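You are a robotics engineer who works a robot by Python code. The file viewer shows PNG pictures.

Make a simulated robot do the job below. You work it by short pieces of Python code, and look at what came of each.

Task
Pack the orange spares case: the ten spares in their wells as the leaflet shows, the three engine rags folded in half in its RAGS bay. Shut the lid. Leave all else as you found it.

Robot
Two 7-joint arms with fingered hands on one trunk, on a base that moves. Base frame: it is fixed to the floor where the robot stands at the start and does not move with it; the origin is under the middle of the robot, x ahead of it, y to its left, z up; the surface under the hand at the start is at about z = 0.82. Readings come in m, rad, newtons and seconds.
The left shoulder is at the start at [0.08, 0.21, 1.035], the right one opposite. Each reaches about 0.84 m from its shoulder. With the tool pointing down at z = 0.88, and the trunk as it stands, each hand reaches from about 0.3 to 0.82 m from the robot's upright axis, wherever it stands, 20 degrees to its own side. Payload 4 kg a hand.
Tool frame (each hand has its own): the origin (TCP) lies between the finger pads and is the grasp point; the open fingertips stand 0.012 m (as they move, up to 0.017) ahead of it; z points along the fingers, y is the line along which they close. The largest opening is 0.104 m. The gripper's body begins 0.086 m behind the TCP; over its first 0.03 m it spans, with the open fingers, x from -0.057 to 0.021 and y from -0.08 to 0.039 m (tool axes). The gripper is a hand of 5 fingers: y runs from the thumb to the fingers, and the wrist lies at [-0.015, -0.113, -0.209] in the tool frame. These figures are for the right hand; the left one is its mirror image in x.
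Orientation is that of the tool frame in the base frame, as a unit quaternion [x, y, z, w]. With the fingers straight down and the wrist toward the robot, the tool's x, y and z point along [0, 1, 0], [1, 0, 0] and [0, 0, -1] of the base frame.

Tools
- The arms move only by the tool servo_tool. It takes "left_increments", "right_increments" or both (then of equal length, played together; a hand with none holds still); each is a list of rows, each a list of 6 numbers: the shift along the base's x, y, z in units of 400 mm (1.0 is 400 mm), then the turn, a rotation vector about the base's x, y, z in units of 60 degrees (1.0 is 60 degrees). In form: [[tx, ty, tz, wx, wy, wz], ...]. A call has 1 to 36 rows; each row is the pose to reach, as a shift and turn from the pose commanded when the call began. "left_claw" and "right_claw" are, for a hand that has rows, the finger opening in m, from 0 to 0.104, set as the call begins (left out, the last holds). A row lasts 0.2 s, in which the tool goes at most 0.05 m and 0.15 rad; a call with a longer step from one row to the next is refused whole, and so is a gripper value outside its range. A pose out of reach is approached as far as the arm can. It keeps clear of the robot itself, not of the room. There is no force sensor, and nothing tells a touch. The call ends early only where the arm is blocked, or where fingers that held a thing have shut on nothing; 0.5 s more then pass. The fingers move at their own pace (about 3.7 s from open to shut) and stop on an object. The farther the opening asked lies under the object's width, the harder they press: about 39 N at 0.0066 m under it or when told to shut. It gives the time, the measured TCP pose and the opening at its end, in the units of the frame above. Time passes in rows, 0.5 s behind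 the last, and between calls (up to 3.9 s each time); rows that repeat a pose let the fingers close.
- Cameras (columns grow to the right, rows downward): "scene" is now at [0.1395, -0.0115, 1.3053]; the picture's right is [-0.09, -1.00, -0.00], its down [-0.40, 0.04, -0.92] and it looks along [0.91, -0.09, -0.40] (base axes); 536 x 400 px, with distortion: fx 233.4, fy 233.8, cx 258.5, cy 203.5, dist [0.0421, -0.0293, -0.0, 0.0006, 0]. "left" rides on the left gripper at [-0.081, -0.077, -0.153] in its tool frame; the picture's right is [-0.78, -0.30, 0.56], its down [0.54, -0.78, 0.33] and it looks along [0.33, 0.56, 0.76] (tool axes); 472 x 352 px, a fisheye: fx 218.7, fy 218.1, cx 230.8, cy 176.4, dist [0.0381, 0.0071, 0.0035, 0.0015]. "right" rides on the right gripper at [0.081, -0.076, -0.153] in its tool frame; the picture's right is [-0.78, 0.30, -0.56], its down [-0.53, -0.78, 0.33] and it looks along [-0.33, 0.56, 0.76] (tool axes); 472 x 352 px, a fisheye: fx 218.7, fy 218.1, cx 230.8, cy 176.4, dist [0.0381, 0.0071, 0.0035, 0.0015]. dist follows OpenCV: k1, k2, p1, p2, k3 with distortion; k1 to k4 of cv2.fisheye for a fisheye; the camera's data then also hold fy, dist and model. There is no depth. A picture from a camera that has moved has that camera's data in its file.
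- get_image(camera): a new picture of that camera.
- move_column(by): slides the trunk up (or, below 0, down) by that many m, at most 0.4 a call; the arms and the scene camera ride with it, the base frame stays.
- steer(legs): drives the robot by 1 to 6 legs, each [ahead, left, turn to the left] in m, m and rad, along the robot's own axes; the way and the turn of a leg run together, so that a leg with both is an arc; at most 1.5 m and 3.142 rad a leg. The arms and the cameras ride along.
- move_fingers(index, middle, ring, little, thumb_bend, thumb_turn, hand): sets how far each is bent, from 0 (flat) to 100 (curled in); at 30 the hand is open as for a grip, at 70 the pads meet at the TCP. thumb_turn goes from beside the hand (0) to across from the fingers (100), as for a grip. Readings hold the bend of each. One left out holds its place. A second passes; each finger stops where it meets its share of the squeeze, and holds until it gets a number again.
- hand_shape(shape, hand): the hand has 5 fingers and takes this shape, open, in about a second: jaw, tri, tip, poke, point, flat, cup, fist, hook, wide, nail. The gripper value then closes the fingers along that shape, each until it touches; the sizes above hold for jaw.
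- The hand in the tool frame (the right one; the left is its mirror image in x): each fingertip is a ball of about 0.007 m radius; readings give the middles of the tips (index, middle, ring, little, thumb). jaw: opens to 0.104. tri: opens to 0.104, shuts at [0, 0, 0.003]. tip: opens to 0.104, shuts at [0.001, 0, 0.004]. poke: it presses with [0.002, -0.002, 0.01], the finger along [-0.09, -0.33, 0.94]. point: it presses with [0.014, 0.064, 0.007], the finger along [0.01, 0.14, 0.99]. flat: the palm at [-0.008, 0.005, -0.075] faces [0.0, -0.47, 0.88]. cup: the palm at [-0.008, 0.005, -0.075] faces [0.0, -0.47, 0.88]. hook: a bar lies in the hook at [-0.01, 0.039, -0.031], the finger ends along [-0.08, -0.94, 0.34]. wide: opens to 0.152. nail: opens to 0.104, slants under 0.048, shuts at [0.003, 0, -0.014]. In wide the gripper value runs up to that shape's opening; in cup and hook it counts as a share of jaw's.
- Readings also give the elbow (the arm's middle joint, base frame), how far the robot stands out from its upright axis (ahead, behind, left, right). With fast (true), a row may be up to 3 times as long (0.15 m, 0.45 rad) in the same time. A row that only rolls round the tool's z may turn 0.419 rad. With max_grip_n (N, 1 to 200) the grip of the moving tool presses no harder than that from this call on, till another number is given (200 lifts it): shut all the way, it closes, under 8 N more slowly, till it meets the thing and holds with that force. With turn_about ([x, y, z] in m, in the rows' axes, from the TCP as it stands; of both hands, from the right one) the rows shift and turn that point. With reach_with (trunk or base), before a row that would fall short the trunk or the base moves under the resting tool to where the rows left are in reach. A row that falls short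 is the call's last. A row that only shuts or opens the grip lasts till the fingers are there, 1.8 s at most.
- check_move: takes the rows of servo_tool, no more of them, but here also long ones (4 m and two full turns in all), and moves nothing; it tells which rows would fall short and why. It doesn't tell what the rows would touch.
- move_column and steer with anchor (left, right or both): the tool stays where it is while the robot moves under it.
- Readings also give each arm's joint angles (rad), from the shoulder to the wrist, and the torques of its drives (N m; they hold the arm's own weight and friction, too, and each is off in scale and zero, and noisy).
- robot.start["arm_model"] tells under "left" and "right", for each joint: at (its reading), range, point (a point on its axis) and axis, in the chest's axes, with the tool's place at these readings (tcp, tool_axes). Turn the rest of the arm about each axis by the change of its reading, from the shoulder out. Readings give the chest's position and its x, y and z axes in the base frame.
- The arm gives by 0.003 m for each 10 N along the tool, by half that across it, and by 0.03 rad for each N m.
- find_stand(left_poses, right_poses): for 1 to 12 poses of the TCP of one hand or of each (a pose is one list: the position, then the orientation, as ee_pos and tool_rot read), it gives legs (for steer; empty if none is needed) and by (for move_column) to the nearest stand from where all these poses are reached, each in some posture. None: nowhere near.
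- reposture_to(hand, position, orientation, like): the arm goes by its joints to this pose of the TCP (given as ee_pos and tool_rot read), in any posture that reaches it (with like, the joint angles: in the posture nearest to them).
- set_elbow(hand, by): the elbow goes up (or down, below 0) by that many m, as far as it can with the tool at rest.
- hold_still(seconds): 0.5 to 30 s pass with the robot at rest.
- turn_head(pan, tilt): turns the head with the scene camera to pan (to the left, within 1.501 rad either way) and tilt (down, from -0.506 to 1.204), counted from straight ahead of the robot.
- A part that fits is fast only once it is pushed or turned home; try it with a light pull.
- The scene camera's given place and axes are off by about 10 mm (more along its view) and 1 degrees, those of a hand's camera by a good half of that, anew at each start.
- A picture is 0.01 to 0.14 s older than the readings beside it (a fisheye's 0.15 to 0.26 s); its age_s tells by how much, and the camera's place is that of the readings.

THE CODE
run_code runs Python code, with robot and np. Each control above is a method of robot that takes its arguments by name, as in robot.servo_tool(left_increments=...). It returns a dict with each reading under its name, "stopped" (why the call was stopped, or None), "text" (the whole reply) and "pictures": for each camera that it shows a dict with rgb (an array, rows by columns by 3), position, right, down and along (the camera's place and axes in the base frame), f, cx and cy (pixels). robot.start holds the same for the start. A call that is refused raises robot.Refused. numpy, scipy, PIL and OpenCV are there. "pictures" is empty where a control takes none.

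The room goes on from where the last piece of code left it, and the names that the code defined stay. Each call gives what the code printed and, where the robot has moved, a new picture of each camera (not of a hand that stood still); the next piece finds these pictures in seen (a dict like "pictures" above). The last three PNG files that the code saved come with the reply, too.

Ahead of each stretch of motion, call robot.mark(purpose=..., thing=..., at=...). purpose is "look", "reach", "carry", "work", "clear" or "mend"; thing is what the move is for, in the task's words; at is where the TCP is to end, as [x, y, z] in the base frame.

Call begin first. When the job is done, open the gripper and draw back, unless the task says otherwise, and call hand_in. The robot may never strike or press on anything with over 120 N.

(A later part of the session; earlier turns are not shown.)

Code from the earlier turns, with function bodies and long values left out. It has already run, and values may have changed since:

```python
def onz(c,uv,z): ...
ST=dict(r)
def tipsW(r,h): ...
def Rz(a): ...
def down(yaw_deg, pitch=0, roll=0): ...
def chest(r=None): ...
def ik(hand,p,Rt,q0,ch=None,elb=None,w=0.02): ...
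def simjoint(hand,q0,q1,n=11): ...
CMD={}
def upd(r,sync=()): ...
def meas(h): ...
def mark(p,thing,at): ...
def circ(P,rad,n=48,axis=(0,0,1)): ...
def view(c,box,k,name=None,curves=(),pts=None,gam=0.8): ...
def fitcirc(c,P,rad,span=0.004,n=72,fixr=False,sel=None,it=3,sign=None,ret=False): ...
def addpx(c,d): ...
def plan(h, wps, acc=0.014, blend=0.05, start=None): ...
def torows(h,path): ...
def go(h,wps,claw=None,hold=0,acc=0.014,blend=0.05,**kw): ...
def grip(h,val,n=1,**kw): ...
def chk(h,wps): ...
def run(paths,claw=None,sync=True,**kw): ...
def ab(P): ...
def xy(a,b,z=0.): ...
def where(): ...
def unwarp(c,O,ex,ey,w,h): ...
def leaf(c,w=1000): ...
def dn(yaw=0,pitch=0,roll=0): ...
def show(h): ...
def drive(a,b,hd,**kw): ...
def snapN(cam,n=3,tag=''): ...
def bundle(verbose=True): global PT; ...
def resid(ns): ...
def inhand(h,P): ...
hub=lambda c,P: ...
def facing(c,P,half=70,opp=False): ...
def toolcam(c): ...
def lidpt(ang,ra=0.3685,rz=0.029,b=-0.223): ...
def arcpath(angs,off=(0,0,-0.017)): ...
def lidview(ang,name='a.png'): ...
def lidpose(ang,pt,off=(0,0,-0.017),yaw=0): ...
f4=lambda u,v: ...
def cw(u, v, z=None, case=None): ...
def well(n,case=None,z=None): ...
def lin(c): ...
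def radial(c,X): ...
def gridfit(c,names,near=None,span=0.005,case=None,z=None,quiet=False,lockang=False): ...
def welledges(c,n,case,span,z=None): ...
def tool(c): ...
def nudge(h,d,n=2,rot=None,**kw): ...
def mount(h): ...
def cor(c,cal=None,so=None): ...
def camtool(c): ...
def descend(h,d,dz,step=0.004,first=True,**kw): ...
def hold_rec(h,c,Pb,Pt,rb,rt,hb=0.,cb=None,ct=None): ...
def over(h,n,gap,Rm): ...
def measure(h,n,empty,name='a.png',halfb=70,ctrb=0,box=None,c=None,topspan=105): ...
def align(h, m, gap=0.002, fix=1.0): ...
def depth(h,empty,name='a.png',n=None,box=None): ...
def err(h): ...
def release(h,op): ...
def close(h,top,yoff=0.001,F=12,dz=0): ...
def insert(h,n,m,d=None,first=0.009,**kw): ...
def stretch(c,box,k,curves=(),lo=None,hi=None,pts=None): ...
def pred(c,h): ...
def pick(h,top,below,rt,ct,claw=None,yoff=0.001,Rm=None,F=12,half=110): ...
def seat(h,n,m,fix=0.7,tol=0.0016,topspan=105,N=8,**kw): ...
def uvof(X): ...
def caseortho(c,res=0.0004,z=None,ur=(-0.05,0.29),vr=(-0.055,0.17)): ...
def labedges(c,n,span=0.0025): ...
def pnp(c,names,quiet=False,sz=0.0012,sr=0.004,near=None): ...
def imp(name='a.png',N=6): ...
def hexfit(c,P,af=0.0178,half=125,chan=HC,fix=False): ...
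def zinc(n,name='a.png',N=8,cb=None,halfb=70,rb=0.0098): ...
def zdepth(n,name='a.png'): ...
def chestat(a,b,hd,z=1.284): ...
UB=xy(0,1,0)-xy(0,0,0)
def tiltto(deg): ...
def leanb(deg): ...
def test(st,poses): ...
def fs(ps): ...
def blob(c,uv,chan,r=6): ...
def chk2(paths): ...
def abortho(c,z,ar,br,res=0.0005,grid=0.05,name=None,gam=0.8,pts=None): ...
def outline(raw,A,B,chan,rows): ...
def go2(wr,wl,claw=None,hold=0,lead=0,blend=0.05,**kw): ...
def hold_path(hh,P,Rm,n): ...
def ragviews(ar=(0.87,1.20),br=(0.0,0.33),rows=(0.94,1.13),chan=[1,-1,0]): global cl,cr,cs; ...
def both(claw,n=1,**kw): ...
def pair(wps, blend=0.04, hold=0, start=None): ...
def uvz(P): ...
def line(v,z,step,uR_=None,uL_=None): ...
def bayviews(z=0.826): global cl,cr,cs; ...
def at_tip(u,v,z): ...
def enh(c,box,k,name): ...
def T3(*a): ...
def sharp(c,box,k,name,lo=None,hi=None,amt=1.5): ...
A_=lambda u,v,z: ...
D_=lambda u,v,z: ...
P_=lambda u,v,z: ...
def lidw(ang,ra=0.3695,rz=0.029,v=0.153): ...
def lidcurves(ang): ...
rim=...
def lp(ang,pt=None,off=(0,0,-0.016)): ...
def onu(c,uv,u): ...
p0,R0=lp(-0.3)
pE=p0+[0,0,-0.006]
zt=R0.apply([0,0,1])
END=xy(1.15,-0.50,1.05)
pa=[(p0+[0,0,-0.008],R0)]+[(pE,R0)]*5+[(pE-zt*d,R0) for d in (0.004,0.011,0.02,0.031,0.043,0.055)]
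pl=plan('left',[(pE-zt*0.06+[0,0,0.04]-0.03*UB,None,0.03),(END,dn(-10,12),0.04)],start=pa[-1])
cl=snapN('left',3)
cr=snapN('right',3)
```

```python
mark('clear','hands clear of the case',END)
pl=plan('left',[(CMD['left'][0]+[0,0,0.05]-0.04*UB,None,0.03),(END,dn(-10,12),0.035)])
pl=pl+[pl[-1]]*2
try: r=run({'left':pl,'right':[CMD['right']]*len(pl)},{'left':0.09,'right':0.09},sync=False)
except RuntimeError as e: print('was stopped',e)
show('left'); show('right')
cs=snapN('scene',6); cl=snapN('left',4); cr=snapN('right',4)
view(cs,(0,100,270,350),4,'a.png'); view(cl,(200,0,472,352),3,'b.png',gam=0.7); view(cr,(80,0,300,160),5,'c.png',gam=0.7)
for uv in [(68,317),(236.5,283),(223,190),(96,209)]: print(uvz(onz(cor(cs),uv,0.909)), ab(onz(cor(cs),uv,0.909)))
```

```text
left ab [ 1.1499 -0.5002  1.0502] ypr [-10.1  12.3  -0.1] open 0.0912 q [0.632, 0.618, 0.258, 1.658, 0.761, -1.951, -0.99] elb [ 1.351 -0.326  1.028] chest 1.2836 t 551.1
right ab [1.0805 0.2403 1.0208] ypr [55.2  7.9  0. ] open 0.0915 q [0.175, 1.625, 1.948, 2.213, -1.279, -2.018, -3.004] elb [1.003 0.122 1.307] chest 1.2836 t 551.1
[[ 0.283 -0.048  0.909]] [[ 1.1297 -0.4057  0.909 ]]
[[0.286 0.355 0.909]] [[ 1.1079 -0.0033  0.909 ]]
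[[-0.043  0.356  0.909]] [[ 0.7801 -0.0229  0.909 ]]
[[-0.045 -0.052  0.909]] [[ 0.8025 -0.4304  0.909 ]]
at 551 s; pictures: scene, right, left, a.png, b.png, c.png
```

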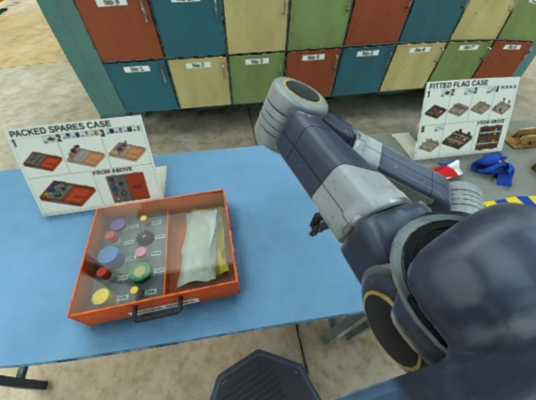

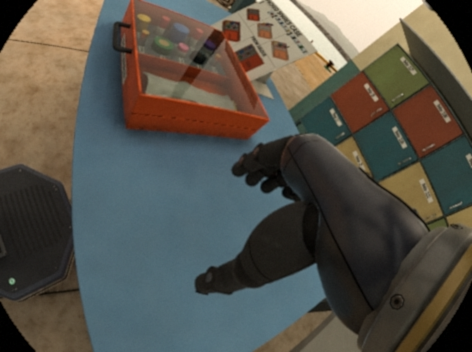

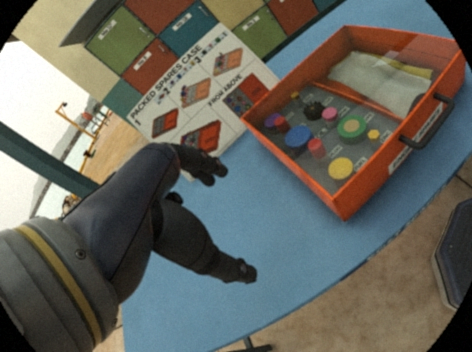

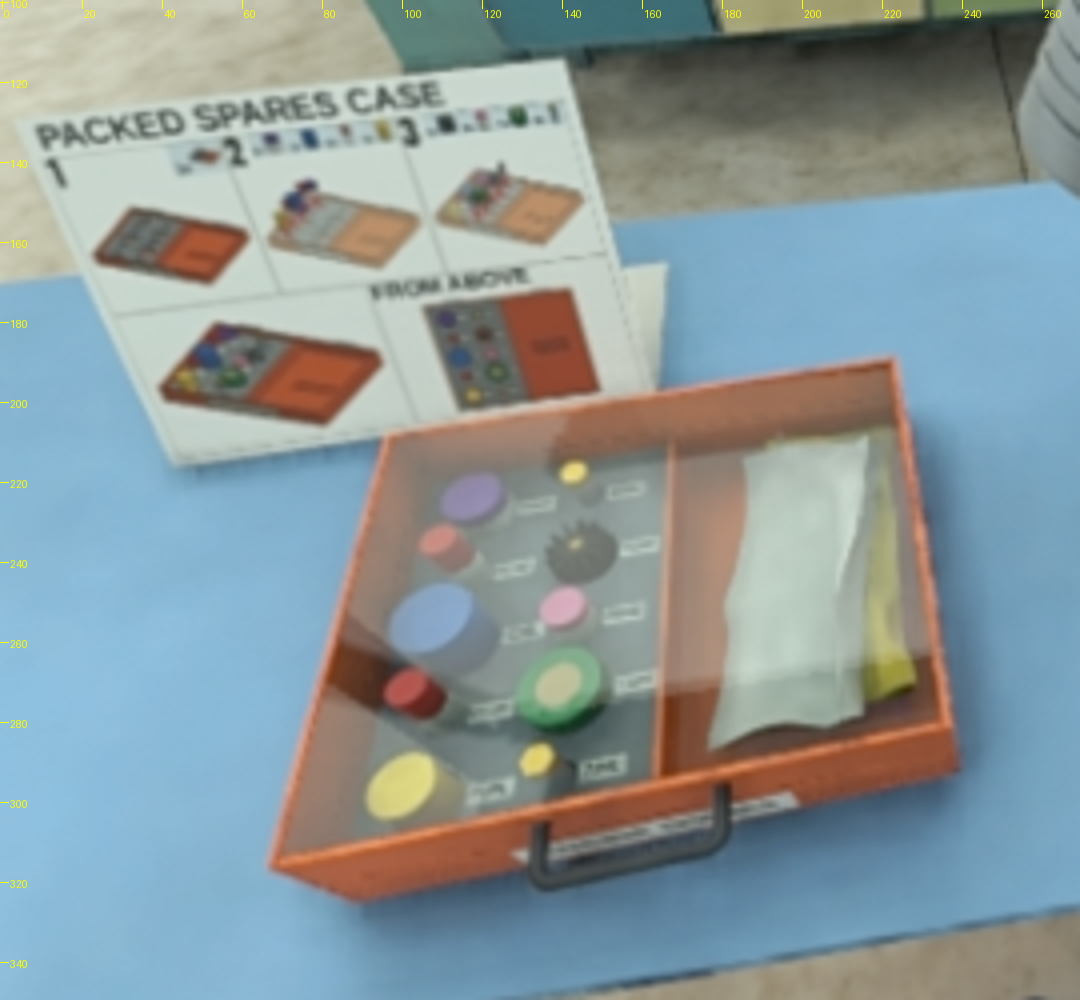

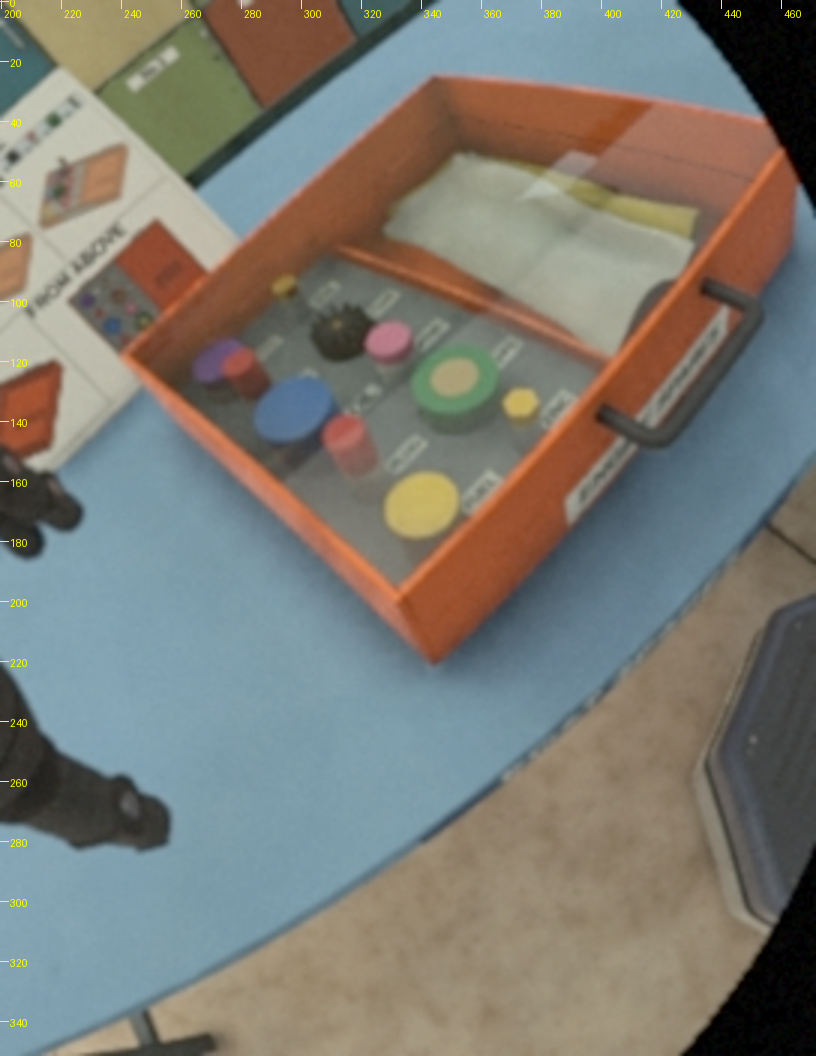

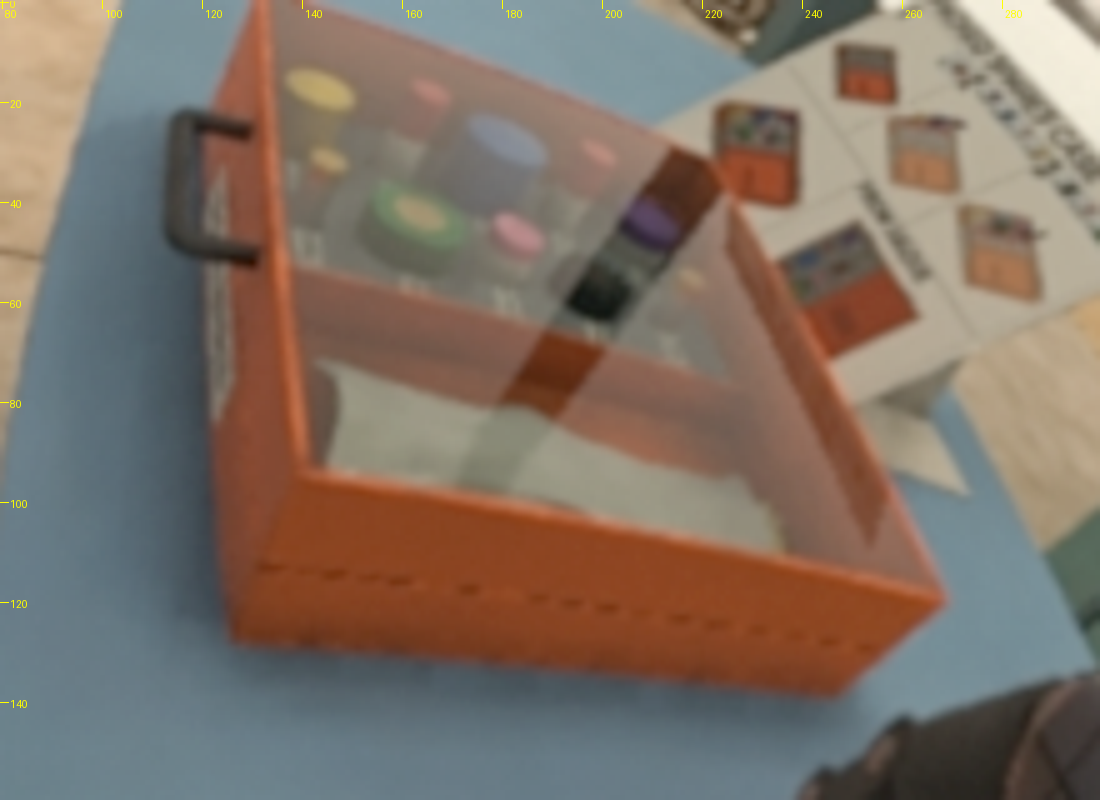

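Request:
hand_in()

```text
Handed in.
```

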